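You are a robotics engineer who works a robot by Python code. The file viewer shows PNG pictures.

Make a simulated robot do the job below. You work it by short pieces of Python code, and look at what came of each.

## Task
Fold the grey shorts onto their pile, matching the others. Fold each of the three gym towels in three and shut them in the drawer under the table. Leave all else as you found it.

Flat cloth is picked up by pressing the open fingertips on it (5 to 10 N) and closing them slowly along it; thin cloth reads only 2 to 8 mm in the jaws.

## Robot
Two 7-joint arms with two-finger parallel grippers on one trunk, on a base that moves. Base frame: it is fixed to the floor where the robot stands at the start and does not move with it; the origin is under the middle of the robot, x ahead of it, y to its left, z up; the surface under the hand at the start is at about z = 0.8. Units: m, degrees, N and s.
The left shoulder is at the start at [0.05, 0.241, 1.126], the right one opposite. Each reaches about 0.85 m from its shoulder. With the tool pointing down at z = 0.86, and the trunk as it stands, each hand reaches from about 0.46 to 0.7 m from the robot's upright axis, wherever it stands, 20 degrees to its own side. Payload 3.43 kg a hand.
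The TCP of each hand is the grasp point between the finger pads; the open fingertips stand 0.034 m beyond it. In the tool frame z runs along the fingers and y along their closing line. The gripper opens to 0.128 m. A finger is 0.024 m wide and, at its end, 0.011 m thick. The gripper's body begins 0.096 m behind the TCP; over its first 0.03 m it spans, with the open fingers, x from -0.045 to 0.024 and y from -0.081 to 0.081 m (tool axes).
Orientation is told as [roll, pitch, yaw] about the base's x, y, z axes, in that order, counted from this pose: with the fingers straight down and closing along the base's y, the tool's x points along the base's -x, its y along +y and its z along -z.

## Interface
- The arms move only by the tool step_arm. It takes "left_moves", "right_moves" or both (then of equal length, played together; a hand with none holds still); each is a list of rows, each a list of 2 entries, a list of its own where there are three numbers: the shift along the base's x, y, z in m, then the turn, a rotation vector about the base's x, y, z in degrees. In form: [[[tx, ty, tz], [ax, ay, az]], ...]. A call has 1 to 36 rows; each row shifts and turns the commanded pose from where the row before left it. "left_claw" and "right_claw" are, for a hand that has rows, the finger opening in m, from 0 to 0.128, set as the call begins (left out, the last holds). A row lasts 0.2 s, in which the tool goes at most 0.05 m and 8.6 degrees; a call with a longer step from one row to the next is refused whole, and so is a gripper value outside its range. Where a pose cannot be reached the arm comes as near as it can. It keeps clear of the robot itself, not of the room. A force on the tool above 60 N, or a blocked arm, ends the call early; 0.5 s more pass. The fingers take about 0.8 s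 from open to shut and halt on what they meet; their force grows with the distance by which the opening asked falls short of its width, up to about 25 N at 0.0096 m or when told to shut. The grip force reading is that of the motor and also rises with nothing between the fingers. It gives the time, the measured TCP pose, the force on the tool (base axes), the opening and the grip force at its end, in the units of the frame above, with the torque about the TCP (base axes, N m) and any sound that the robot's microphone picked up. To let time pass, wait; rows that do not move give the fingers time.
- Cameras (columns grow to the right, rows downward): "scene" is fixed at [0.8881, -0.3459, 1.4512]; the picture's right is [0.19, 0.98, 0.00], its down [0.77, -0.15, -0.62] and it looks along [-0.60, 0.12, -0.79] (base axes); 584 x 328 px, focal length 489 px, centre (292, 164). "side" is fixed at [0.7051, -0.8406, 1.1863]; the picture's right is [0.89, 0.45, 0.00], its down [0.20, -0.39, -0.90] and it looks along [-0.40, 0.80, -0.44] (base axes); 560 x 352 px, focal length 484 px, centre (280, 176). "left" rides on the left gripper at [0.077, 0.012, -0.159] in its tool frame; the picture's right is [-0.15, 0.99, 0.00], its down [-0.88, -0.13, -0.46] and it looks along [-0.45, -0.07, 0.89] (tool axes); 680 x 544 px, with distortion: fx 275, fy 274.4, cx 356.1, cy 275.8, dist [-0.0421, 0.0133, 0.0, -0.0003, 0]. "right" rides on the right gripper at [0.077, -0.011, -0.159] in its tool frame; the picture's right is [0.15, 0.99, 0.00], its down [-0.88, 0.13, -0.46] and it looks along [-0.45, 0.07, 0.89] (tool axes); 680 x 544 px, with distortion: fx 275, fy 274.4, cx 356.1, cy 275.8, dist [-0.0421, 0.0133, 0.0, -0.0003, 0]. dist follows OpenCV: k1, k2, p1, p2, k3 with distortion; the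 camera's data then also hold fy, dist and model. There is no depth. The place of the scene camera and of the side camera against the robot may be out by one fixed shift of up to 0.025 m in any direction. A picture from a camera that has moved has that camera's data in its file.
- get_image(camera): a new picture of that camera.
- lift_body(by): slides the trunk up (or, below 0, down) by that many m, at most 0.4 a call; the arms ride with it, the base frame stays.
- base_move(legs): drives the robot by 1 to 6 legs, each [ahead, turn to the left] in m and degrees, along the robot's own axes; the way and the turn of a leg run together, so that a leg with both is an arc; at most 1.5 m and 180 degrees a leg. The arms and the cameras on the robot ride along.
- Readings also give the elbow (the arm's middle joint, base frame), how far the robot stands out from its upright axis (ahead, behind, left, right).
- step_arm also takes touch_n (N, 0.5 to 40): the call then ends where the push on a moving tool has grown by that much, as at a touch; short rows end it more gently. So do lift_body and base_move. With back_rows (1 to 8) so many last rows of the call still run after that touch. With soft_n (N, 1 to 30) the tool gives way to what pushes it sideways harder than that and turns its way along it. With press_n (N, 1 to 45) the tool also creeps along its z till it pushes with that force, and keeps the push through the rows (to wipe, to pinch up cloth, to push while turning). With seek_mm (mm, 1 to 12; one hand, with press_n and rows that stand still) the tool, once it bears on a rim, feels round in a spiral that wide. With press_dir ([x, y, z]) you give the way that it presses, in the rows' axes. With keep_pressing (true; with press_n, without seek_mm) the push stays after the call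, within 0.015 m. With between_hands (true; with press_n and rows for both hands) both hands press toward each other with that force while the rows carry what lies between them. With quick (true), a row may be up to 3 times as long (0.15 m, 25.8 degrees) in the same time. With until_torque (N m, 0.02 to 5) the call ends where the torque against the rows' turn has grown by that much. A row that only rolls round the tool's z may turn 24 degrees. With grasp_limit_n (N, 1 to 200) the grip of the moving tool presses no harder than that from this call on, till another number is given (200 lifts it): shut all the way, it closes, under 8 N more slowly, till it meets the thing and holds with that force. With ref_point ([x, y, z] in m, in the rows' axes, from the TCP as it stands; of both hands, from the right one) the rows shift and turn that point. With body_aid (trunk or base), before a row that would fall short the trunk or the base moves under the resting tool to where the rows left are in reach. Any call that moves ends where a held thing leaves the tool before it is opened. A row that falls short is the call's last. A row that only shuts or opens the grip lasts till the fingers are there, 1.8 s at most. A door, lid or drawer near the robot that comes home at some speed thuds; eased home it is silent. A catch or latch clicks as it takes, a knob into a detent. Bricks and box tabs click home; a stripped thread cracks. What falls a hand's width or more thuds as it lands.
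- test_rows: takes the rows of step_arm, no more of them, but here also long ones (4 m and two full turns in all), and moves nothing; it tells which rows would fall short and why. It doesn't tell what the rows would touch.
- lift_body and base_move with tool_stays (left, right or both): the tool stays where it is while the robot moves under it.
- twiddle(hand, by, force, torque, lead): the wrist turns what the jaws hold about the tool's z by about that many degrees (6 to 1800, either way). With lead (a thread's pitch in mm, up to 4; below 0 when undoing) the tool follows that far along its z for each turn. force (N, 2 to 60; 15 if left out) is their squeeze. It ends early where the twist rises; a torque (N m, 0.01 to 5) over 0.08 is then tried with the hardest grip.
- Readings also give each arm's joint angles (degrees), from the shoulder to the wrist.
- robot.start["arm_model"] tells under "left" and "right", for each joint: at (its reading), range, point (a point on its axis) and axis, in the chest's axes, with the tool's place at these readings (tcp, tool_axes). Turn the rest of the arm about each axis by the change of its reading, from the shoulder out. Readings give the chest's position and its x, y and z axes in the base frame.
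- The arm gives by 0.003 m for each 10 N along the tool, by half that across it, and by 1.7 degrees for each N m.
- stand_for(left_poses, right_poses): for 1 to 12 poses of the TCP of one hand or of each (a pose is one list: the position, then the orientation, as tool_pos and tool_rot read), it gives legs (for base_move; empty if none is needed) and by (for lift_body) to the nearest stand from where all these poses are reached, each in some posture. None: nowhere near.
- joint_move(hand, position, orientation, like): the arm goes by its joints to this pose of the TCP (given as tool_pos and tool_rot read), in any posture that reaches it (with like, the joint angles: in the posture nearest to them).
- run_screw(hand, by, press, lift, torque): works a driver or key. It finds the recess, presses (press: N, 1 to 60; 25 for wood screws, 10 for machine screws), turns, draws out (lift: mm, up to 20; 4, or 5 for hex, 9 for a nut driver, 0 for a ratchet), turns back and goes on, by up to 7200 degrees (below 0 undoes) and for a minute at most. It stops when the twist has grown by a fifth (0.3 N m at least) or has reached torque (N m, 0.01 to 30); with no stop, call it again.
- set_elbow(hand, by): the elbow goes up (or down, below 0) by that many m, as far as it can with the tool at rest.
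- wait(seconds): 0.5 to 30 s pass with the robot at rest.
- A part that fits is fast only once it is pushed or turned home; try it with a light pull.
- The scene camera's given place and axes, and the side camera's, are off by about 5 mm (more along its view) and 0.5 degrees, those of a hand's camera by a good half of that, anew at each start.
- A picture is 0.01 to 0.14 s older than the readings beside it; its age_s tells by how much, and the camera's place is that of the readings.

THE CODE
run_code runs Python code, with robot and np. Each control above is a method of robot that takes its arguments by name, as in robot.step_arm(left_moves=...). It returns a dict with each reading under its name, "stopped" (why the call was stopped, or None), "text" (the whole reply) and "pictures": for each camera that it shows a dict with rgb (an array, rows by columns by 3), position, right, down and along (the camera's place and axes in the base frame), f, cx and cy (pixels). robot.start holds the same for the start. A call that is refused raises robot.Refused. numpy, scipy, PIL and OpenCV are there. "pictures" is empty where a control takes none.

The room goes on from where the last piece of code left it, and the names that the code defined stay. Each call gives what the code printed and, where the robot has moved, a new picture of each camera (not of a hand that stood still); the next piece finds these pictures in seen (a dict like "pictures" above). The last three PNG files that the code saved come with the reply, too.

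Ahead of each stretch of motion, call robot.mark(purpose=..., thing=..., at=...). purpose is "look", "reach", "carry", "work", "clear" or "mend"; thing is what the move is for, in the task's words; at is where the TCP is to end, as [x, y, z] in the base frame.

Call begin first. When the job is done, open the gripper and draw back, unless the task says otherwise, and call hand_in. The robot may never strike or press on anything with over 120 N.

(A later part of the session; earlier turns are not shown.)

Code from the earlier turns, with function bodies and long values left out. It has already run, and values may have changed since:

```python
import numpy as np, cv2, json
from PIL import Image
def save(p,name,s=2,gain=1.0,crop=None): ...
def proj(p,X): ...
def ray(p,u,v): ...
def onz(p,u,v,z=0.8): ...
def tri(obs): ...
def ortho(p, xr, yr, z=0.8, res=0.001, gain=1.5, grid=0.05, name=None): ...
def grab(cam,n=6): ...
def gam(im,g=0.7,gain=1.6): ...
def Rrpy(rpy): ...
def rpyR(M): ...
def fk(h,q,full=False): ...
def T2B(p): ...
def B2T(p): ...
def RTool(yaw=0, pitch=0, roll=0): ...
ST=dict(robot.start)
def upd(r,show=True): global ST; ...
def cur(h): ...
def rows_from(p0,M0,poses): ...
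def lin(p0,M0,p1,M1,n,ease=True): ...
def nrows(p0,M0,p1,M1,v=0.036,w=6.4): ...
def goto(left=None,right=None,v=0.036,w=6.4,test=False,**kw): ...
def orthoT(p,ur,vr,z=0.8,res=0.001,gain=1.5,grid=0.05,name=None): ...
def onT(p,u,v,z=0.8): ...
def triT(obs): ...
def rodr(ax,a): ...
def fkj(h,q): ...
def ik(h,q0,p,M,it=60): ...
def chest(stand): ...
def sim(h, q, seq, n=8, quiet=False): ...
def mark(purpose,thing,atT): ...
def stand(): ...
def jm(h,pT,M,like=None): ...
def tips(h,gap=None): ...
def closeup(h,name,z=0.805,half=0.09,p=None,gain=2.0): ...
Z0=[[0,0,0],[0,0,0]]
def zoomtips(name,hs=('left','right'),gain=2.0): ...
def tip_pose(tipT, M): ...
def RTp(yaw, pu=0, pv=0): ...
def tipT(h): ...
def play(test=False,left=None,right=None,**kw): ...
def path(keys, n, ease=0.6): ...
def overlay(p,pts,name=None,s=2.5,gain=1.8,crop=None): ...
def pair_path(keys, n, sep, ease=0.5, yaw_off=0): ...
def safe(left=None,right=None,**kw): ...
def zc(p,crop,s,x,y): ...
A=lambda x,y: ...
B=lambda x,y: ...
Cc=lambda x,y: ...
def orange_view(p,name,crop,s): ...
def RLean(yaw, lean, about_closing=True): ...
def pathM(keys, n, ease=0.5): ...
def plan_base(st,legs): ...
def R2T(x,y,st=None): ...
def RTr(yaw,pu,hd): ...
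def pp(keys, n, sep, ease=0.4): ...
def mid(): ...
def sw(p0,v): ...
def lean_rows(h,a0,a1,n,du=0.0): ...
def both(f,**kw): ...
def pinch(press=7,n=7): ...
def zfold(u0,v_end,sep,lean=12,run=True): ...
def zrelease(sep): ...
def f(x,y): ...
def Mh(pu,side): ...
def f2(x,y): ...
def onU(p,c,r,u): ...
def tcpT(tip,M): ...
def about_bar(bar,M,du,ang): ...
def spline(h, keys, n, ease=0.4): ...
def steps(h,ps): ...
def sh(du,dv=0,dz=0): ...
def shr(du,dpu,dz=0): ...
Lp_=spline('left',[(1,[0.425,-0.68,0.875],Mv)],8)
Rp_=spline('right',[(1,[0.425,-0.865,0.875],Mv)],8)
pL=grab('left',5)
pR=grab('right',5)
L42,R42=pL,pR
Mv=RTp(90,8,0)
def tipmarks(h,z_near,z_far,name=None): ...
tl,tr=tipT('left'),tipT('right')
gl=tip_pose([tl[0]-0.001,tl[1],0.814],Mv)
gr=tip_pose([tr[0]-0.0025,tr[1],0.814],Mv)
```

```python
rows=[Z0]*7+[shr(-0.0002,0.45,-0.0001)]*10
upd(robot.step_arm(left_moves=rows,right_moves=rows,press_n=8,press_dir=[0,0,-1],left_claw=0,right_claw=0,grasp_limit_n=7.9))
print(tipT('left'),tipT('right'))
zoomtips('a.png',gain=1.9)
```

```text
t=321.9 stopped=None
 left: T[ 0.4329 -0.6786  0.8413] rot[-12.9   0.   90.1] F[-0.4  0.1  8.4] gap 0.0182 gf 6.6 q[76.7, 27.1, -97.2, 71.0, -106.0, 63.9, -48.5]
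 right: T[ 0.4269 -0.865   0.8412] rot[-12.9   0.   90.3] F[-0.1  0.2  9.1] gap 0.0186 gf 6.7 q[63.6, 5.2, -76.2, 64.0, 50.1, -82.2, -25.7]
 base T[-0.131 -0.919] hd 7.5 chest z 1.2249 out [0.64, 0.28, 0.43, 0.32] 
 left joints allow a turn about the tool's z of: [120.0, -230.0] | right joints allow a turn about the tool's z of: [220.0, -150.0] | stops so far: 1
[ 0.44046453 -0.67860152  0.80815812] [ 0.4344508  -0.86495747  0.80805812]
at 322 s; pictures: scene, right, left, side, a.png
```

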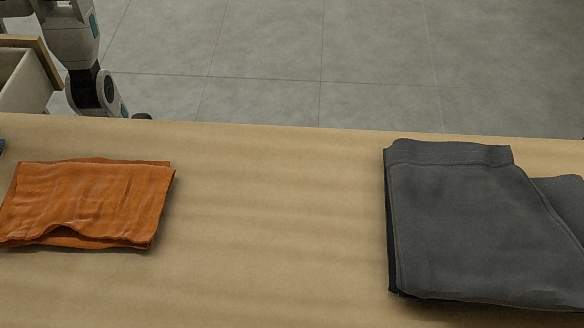

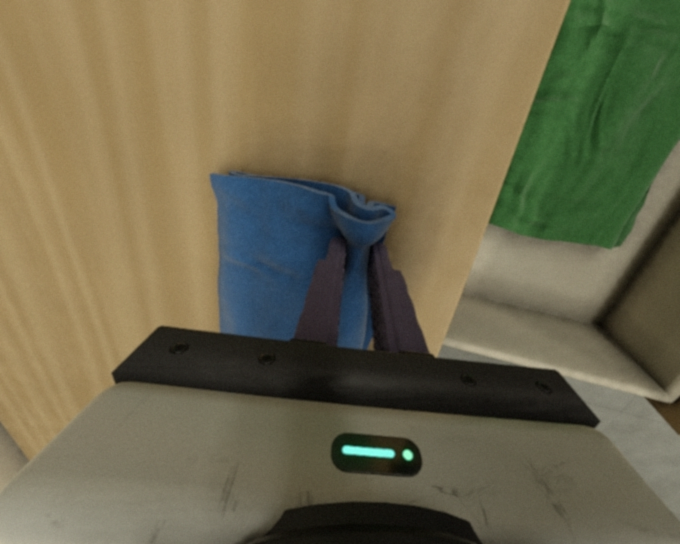

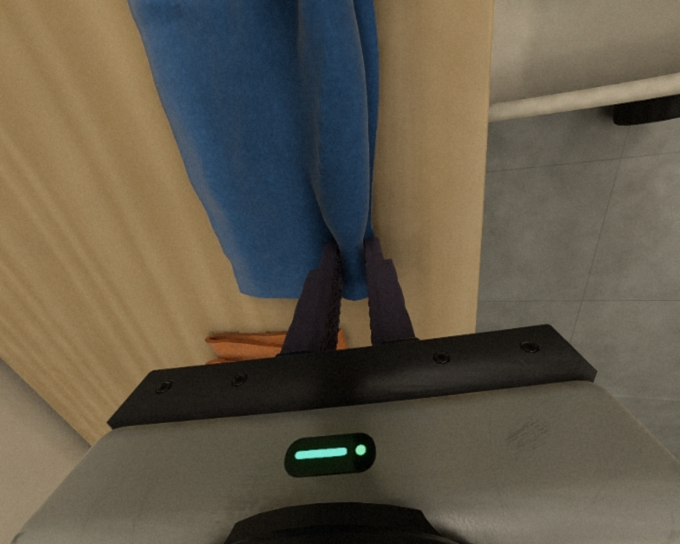

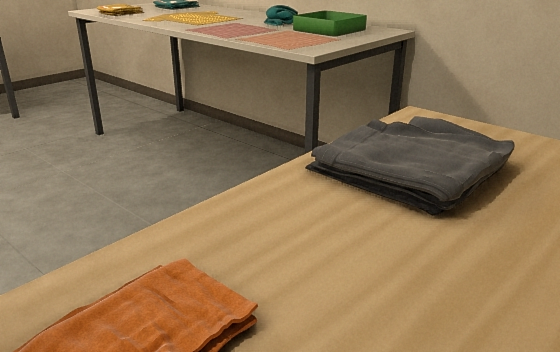

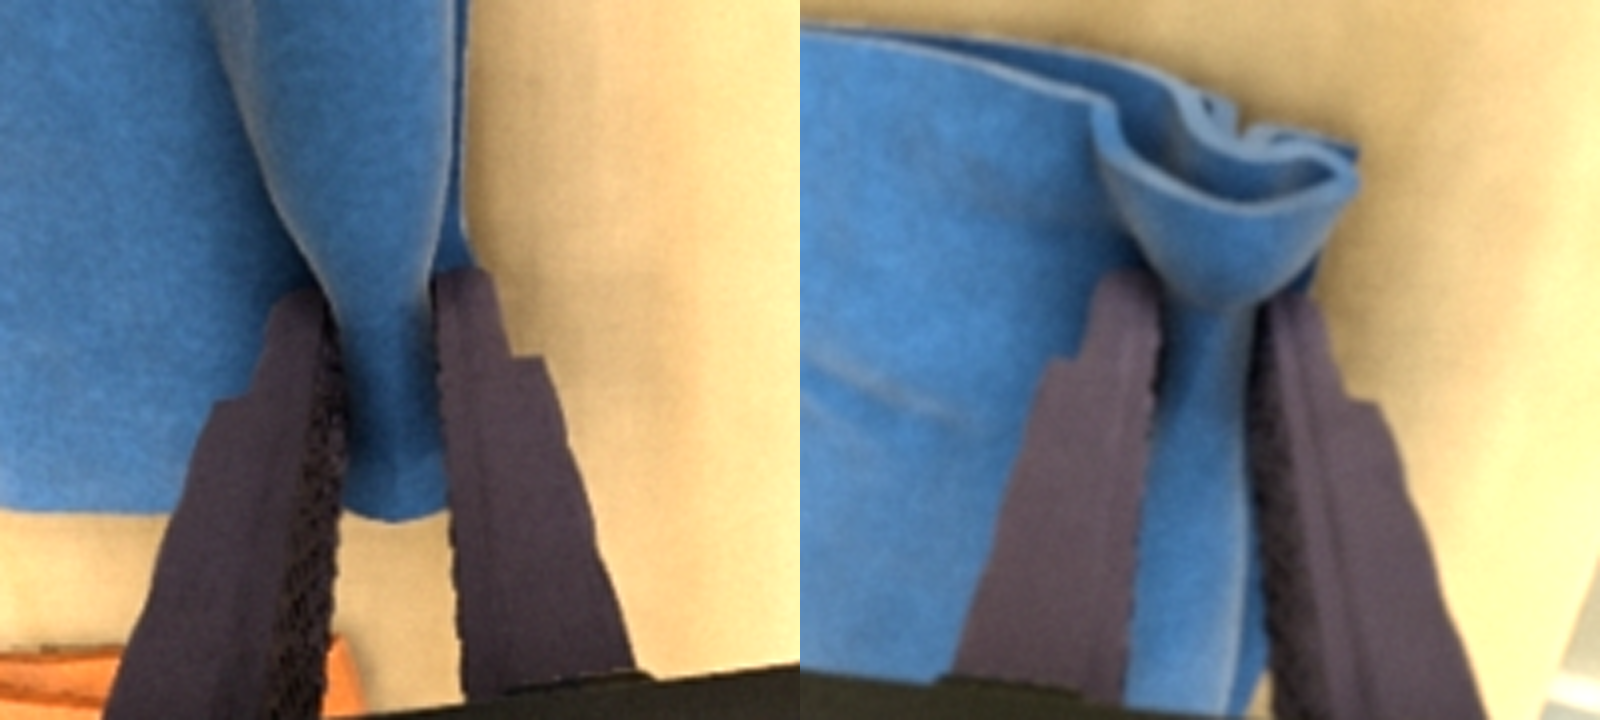

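```python
p_=L42; pp_,M_=cur('left')
p_=grab('left',1)
for c,r_ in ((108,425),(597,375),(155,371),(550,325)):
    dd=M_.T@ray(p_,c,r_); o=M_.T@(p_['position']-pp_)
    print(np.round(o+dd*(0.024-o[0])/dd[0],4),np.round(o+dd*(-0.096-o[2])/dd[2],4))
upd(robot.step_arm(left_moves=[Z0]*3,right_moves=[Z0]*3,left_claw=0,right_claw=0,grasp_limit_n=16))
mark('carry','blue towel',[0.2,-1.0,0.68])
tl,tr=tipT('left'),tipT('right'); SEP=tl[1]-tr[1]; m=(tl+tr)/2; print(SEP,m)
Lp_=spline('left',[(1,[m[0]-0.003,tl[1],0.865],RTp(90,12,0))],4); Rp_=spline('right',[(1,[m[0]-0.003,tr[1],0.865],RTp(90,12,0))],4)
r=safe(left=Lp_,right=Rp_)
zoomtips('a.png',gain=1.9)
```

```text
[ 0.024  -0.0587 -0.1165] [-0.0021 -0.093  -0.096 ]
[ 0.024   0.0559 -0.116 ] [-0.0013  0.0775 -0.096 ]
[ 0.024  -0.0584 -0.099 ] [ 0.0213 -0.0619 -0.096 ]
[ 0.024   0.0566 -0.0983] [ 0.022   0.0584 -0.096 ]
t=323.1 stopped=None
 left: T[ 0.4333 -0.6786  0.8413] rot[-13.    0.   90.1] F[0.  0.2 8.5] gap 0.015 gf 12.1 q[76.7, 27.1, -97.1, 70.9, -106.0, 63.8, -48.6]
 right: T[ 0.4272 -0.8646  0.8417] rot[-13.   -0.3  90. ] F[0.7 0.4 8.3] gap 0.0148 gf 14.3 q[63.5, 5.3, -76.1, 64.2, 50.0, -82.1, -25.4]
 base T[-0.131 -0.919] hd 7.4 chest z 1.2248 out [0.64, 0.28, 0.43, 0.32] 
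 left joints allow a turn about the tool's z of: [120.0, -230.0] | right joints allow a turn about the tool's z of: [220.0, -150.0] | stops so far: 1
0.18583553379342455 [ 0.43787692 -0.77151402  0.80837164]
t=324.5 stopped=None
 left: T[ 0.4265 -0.6772  0.893 ] rot[-11.7   0.2  90. ] F[-1.8  0.3 -2.9] gap 0.0141 gf 13.2 q[81.6, 29.9, -95.2, 76.5, -102.8, 70.2, -47.9]
 right: T[ 0.4282 -0.8647  0.8933] rot[-11.6   0.5  90.2] F[ 1.2  1.3 -0.5] gap 0.0137 gf 13.4 q[67.8, 5.6, -73.2, 66.9, 53.4, -89.2, -25.9]
 base T[-0.131 -0.919] hd 7.4 chest z 1.2248 out [0.63, 0.28, 0.44, 0.32] 
 left joints allow a turn about the tool's z of: [120.0, -220.0] | right joints allow a turn about the tool's z of: [220.0, -150.0] | stops so far: 1
at 325 s; pictures: scene, right, left, side, a.png
```

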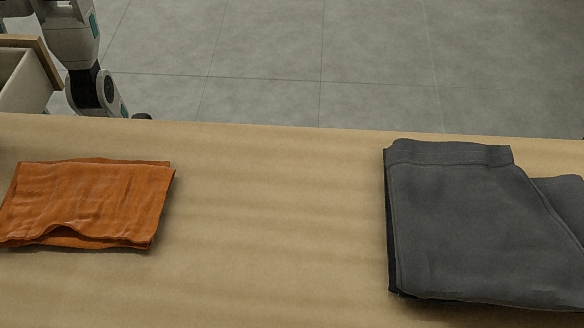

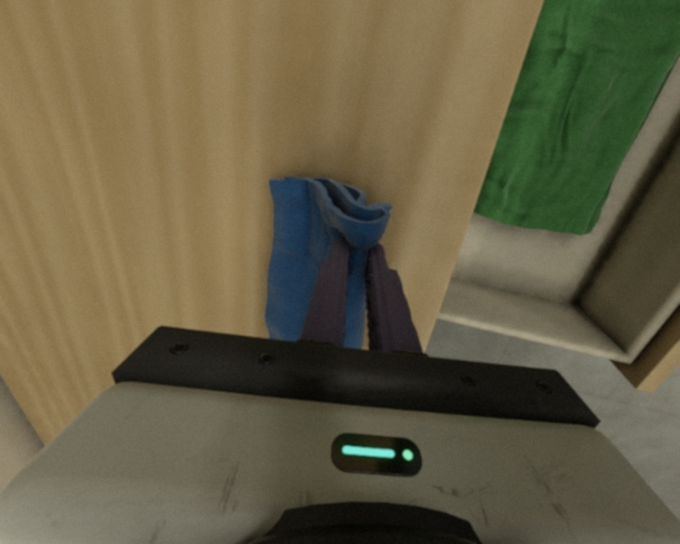

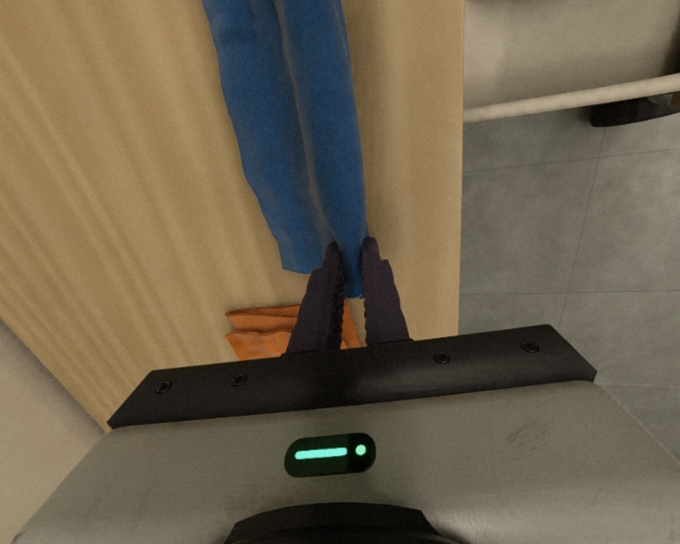

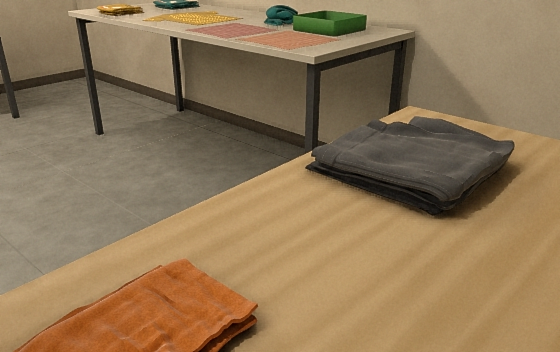

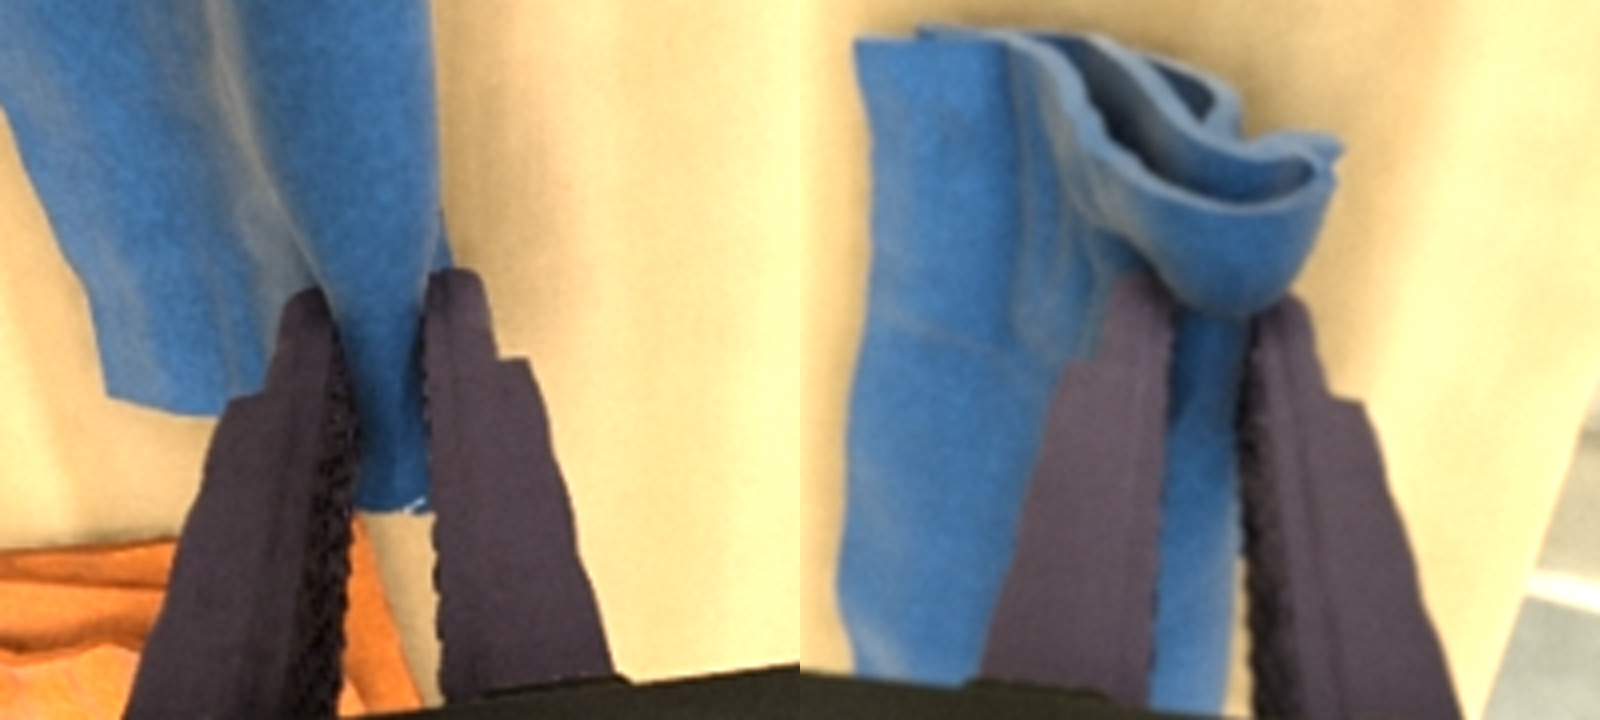

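```python
tl,tr=tipT('left'),tipT('right'); m=(tl+tr)/2
Lp_,Rp_=pp([(0,m[0],m[1],m[2],12),(0.18,0.415,-0.795,0.93,12),(0.5,0.31,-0.94,0.935,10),(0.68,0.30,-0.995,0.90,10),(1,0.31,-1.0,0.775,12)],21,SEP,0.4)
print(steps('left',Lp_))
r=safe(left=Lp_,right=Rp_)
pL=grab('left',4);pR=grab('right',4); L43,R43=pL,pR
save(pL,'a.png',3,1.7,crop=(200,0,520,340));save(pR,'b.png',4,1.7,crop=(230,110,490,340))
```

```text
(np.float64(0.038), np.float64(0.5))
t=329.3 stopped=None
 left: T[ 0.3037 -0.907   0.8076] rot[-11.6  -0.2  90.1] F[-1.4  1.2 -0.8] gap 0.0139 gf 13.1 q[73.4, 4.2, -104.8, 85.2, -117.9, 71.5, -8.2]
 right: T[ 0.3032 -1.0929  0.8077] rot[-11.9   0.   89.9] F[0.9 0.8 1.6] gap 0.0135 gf 12.8 q[47.1, 51.9, -75.3, 114.5, 47.0, -78.4, -19.3]
 base T[-0.131 -0.919] hd 7.4 chest z 1.2244 out [0.48, 0.28, 0.3, 0.54] 
 left joints allow a turn about the tool's z of: [170.0, -210.0] | right joints allow a turn about the tool's z of: [250.0, -180.0] | stops so far: 1
at 331 s; pictures: scene, right, left, side, a.png, b.png
```

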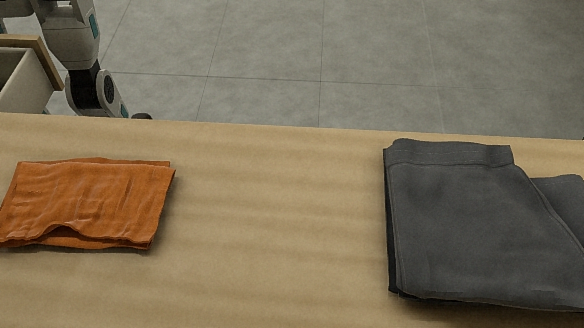

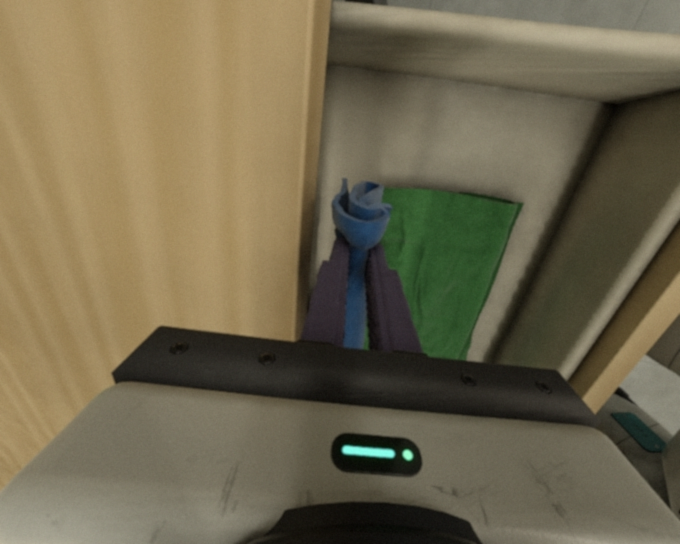

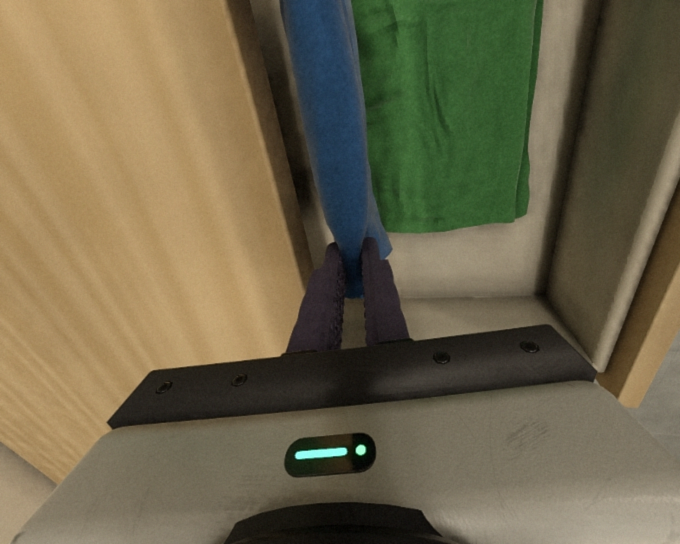

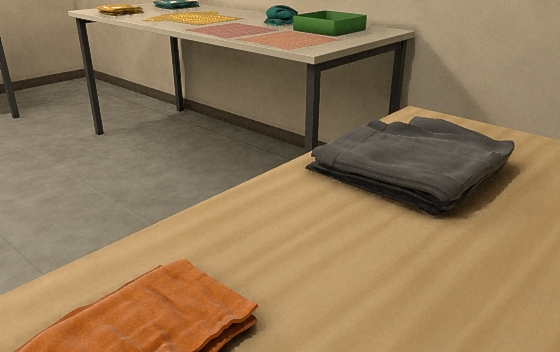

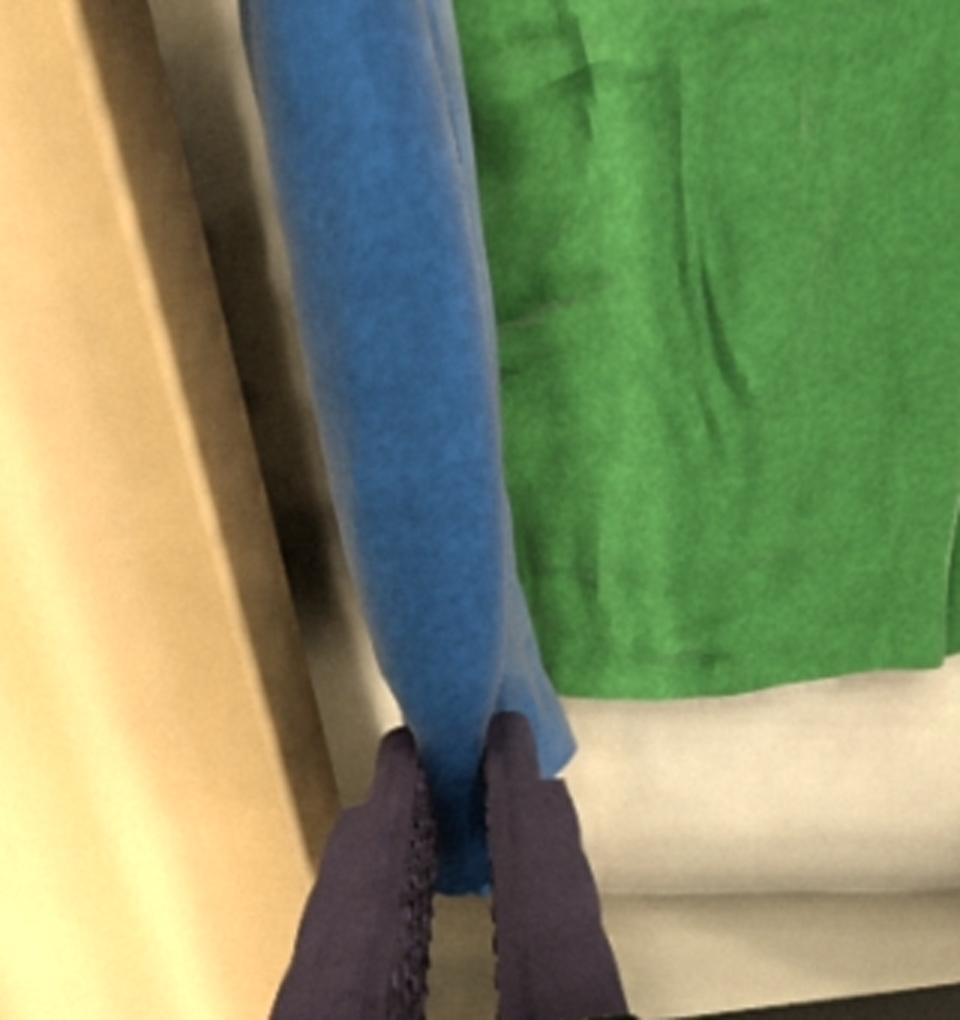

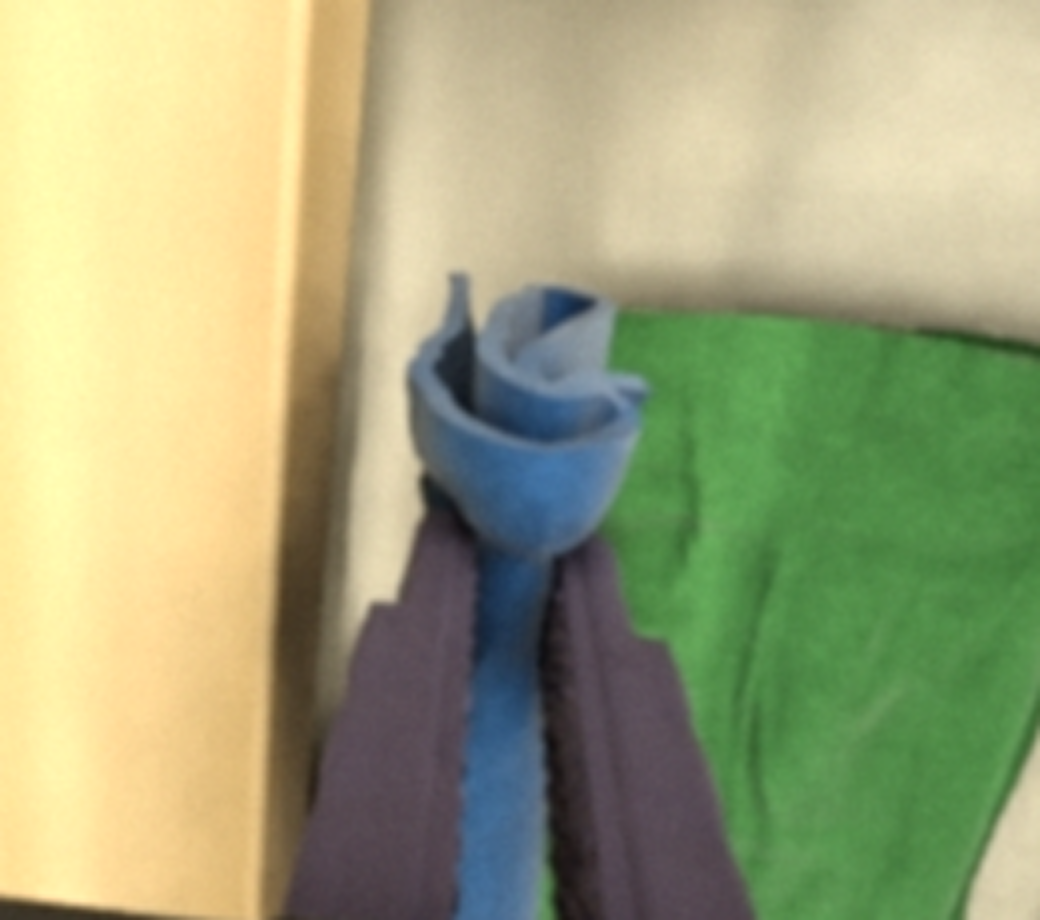

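```python
for z in (0.66,0.68):
    print(z,'right fold',onT(R43,380,185,z),'right top-layer corner',onT(R43,345,179,z),'left fold',onT(L43,392,249,z))
print('green',onT(R43,522,203,0.628),onT(L43,528,214,0.628),onT(R43,420,189,0.632),onT(L43,420,232,0.632))
m=(tipT('left')+tipT('right'))/2
keys=[(0,m[0],m[1],m[2],12),(0.2,0.296,-1.0,0.748,12),(0.42,0.26,-1.0,0.724,9),(0.68,0.226,-1.0,0.693,4),(0.88,0.205,-1.0,0.668,2),(1,0.198,-1.0,0.655,2)]
Lp_,Rp_=pp(keys,13,SEP,0.3); print(steps('left',Lp_)); play(test=True,left=Lp_,right=Rp_)
```

```text
0.66 right fold [ 0.3128 -1.1273  0.66  ] right top-layer corner [ 0.3518 -1.127   0.66  ] left fold [ 0.2984 -0.8591  0.66  ]
0.68 right fold [ 0.3108 -1.1301  0.68  ] right top-layer corner [ 0.3471 -1.1298  0.68  ] left fold [ 0.296  -0.8675  0.68  ]
green [ 0.1562 -1.1325  0.628 ] [ 0.1458 -0.8793  0.628 ] [ 0.2695 -1.1272  0.632 ] [ 0.2658 -0.8678  0.632 ]
(np.float64(0.017), np.float64(1.9))
every row is in reach
at 331 s; pictures: scene, side
```

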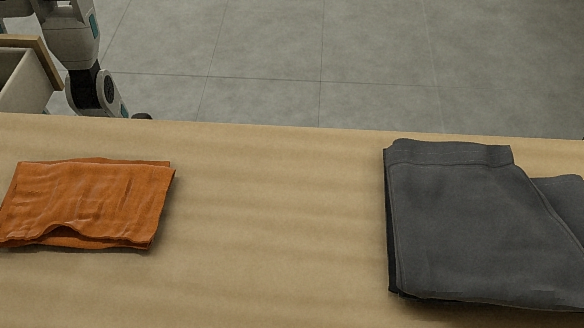

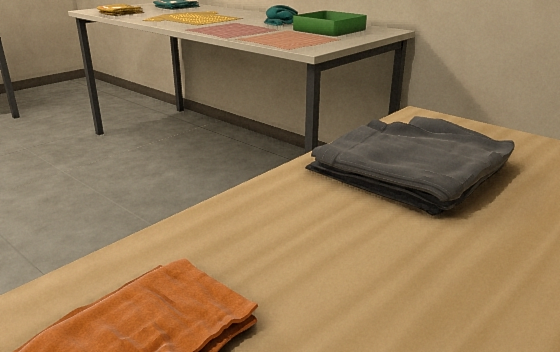

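```python
keys=[(0,m[0],m[1],m[2],12),(0.18,0.307,-1.0,0.748,12),(0.42,0.273,-1.0,0.722,9),(0.68,0.233,-1.0,0.693,4),(0.88,0.208,-1.0,0.668,1),(1,0.199,-1.0,0.657,0)]
Lp_,Rp_=pp(keys,14,SEP,0.3)
r=safe(left=Lp_,right=Rp_)
pL=grab('left',4);pR=grab('right',4); L44,R44=pL,pR
save(pL,'a.png',3,1.9,crop=(140,0,520,340));save(pR,'b.png',4,1.9,crop=(170,120,470,340))
```

```text
t=334.1 stopped=None
 left: T[ 0.1986 -0.9072  0.6917] rot[-0.3  0.1 90.2] F[-0.7 -0.1 -0.8] gap 0.0131 gf 13.7 q[60.0, 2.8, -112.2, 80.7, -119.2, 64.7, -6.5]
 right: T[ 0.1982 -1.0934  0.6917] rot[-0.3 -0.1 89.8] F[1.9 0.4 2. ] gap 0.0129 gf 13.9 q[33.9, 48.4, -81.7, 107.4, 42.9, -69.7, -17.4]
 base T[-0.131 -0.919] hd 7.4 chest z 1.2258 out [0.4, 0.28, 0.3, 0.52] 
 left joints allow a turn about the tool's z of: [170.0, -210.0] | right joints allow a turn about the tool's z of: [250.0, -190.0] | stops so far: 1
at 334 s; pictures: scene, right, left, side, a.png, b.png
```

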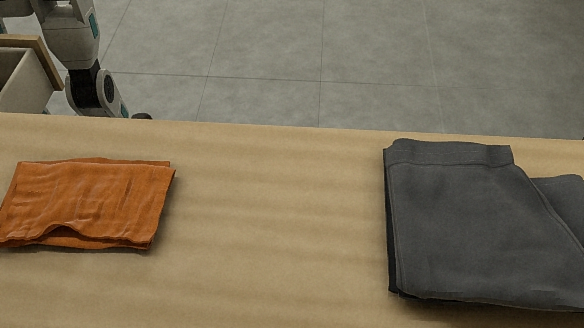

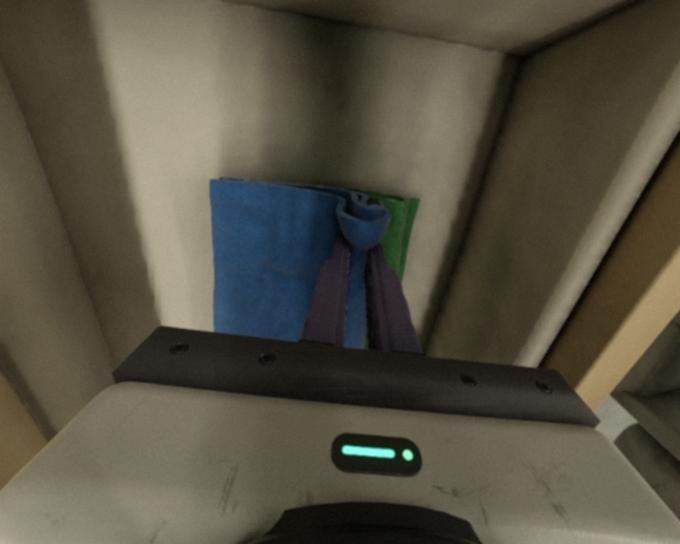

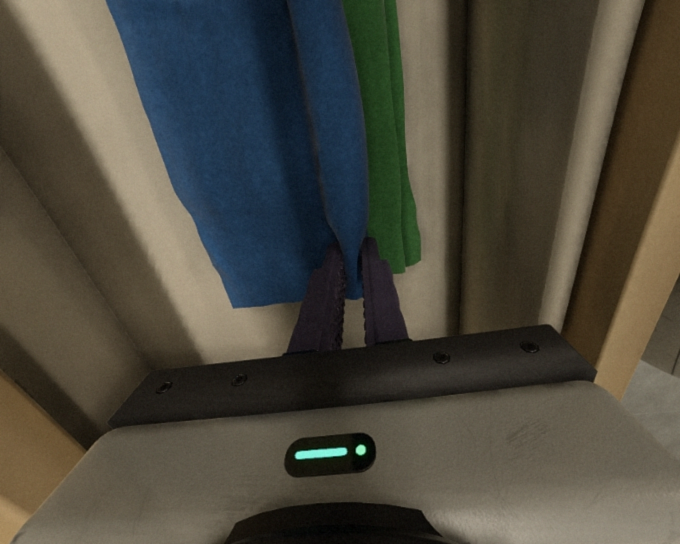

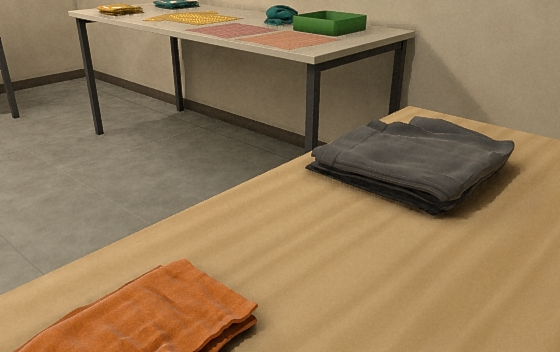

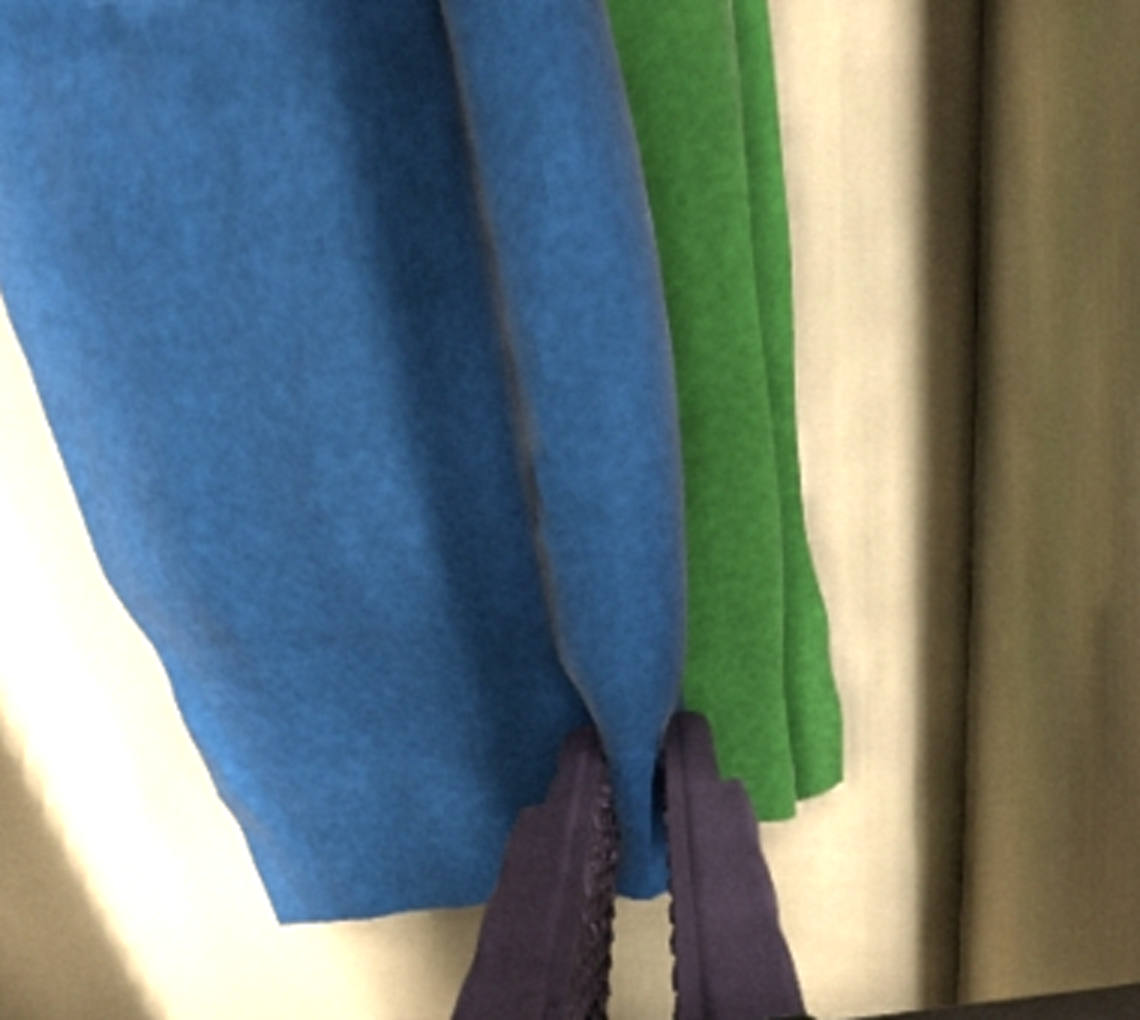

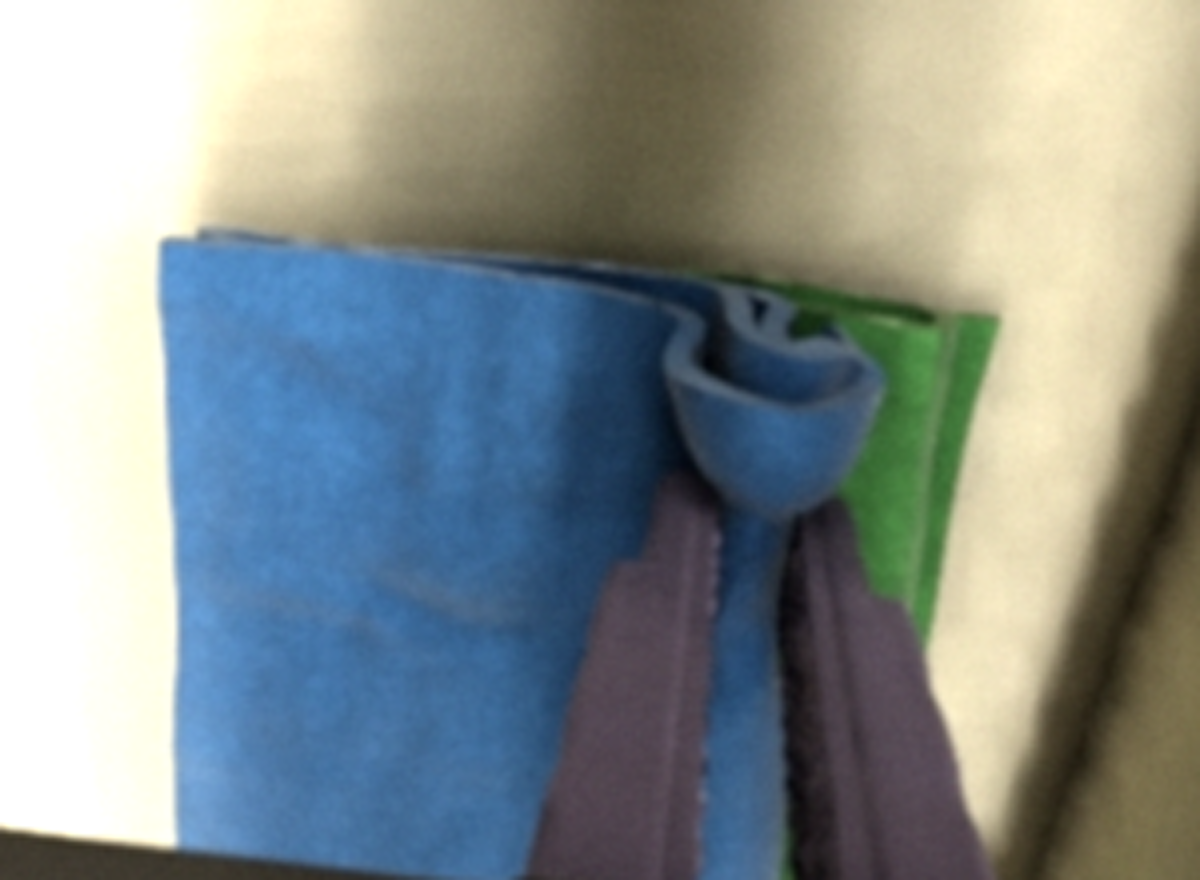

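```python
m=(tipT('left')+tipT('right'))/2
keys=[(0,m[0],m[1],m[2],0),(0.35,0.197,-1.0,0.652,-5),(1,0.206,-1.0,0.644,-3)]
Lp_,Rp_=pp(keys,5,SEP,0.3)
r=safe(left=Lp_,right=Rp_)
pL=grab('left',4);pR=grab('right',4)
save(pL,'a.png',5,2.1,crop=(260,120,460,330));save(pR,'b.png',6,2.1,crop=(280,160,460,300))
```

```text
t=335.5 stopped=None
 left: T[ 0.206  -0.9076  0.6792] rot[ 3.2  0.1 89.8] F[-3.4 -1.   3.8] gap 0.0125 gf 13.8 q[58.5, 1.0, -110.9, 73.3, -113.8, 63.9, -14.3]
 right: T[ 0.2067 -1.0921  0.6792] rot[ 3.6 -0.1 90.1] F[-2.4  1.1  6.2] gap 0.0127 gf 13.5 q[35.2, 45.7, -81.1, 100.8, 49.0, -69.4, -23.0]
 base T[-0.131 -0.919] hd 7.4 chest z 1.2258 out [0.42, 0.28, 0.3, 0.52] 
 left joints allow a turn about the tool's z of: [160.0, -210.0] | right joints allow a turn about the tool's z of: [250.0, -180.0] | stops so far: 1
at 336 s; pictures: scene, right, left, side, a.png, b.png
```

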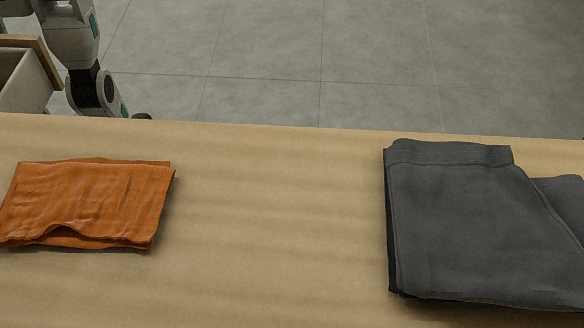

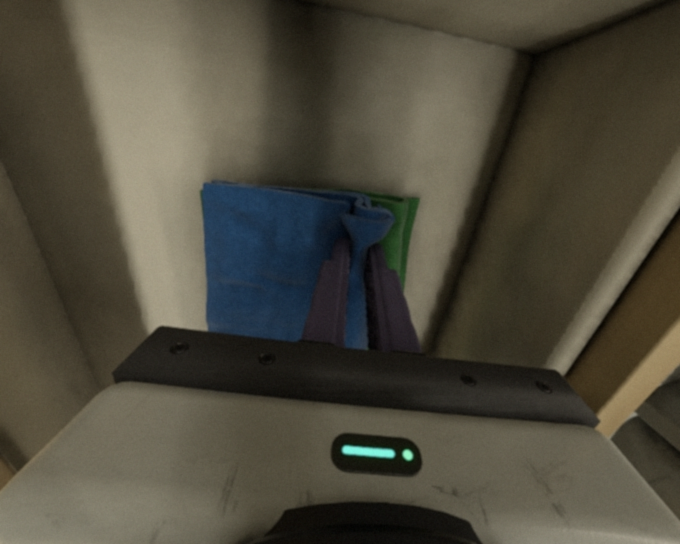

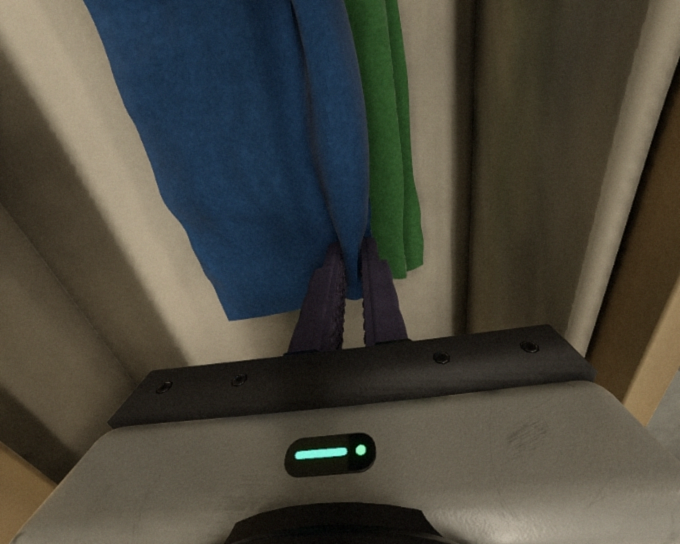

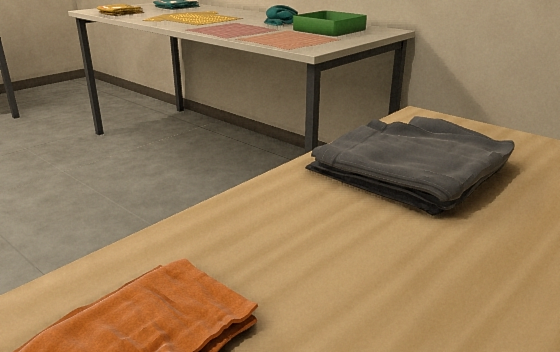

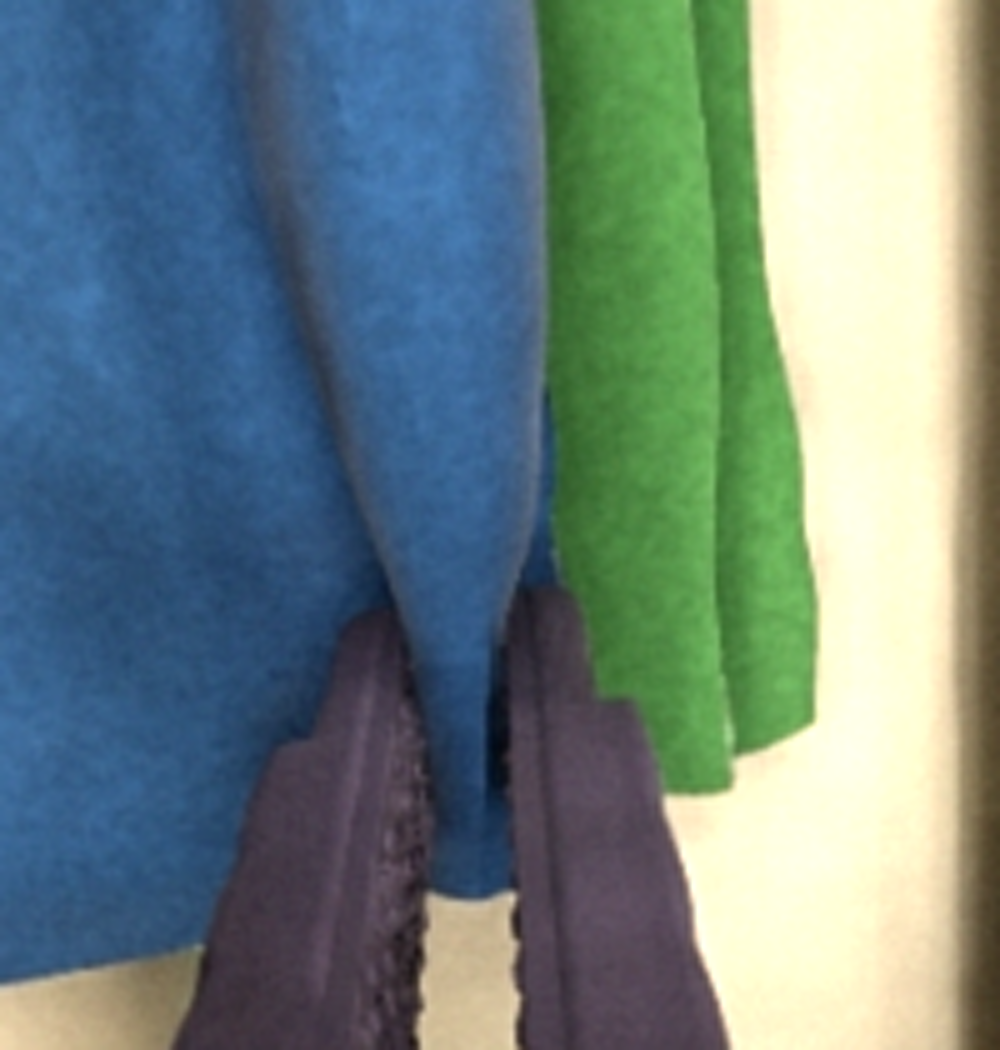

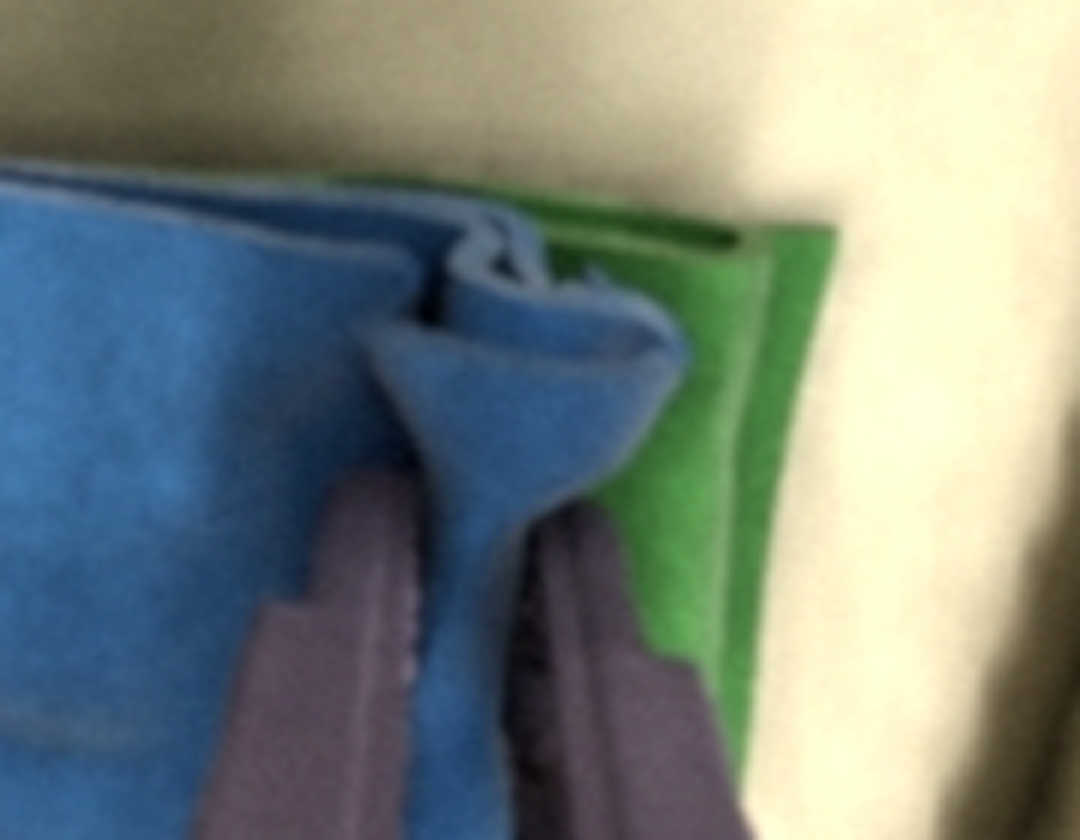

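```python
mark('work','blue towel',[0.18,-1.0,0.675])
m=(tipT('left')+tipT('right'))/2; print(m)
Lp_,Rp_=pp([(0,m[0],m[1],m[2]-0.001,-3),(1,0.201,-1.0,0.6395,11)],4,SEP,0.3)
r=safe(left=Lp_,right=Rp_)
rows=[sh(-0.004),sh(-0.004),Z0]
upd(robot.step_arm(left_moves=rows,right_moves=rows,press_n=7,press_dir=[0,0,-1],left_claw=0.03,right_claw=0.03))
print(tipT('left'),tipT('right'))
pL=grab('left',4);pR=grab('right',4)
save(pL,'a.png',5,2.1,crop=(260,120,460,330));save(pR,'b.png',6,2.1,crop=(280,160,460,300))
```

```text
[ 0.20431825 -0.99982182  0.6452601 ]
t=337.3 stopped=None
 left: T[ 0.1962 -0.9079  0.6755] rot[-10.9  -0.   90.1] F[-2.3 -0.7  8.6] gap 0.0123 gf 13.7 q[57.8, 2.4, -117.2, 84.8, -135.7, 63.8, 6.8]
 right: T[ 0.1962 -1.0922  0.6747] rot[-11.4   0.1  90.3] F[ 0.2 -1.1 11.3] gap 0.0125 gf 14.3 q[28.0, 48.5, -83.6, 109.7, 23.4, -66.2, -8.0]
 base T[-0.131 -0.919] hd 7.4 chest z 1.2258 out [0.38, 0.28, 0.3, 0.52] 
 left joints allow a turn about the tool's z of: [200.0, -190.0] | right joints allow a turn about the tool's z of: [250.0, -210.0] | stops so far: 1
t=338.4 stopped=None
 left: T[ 0.1897 -0.9072  0.6742] rot[-11.4  -0.2  89.9] F[ 2.2 -1.4  4.6] gap 0.0302 gf 0.2 q[57.4, 2.6, -117.8, 86.0, -137.2, 64.5, 8.3]
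 right: T[ 0.1894 -1.0931  0.6746] rot[-11.8   0.1  90.3] F[ 2.5 -0.1  5.6] gap 0.0289 gf 0.1 q[27.1, 48.9, -83.9, 110.8, 21.7, -66.4, -6.9]
 base T[-0.131 -0.92 ] hd 7.4 chest z 1.2257 out [0.37, 0.28, 0.3, 0.52] 
 left joints allow a turn about the tool's z of: [200.0, -190.0] | right joints allow a turn about the tool's z of: [250.0, -210.0] | stops so far: 1
[ 0.19641043 -0.90710922  0.64087098] [ 0.1963959  -1.09313293  0.64131856]
at 341 s; pictures: scene, right, left, side, a.png, b.png
```

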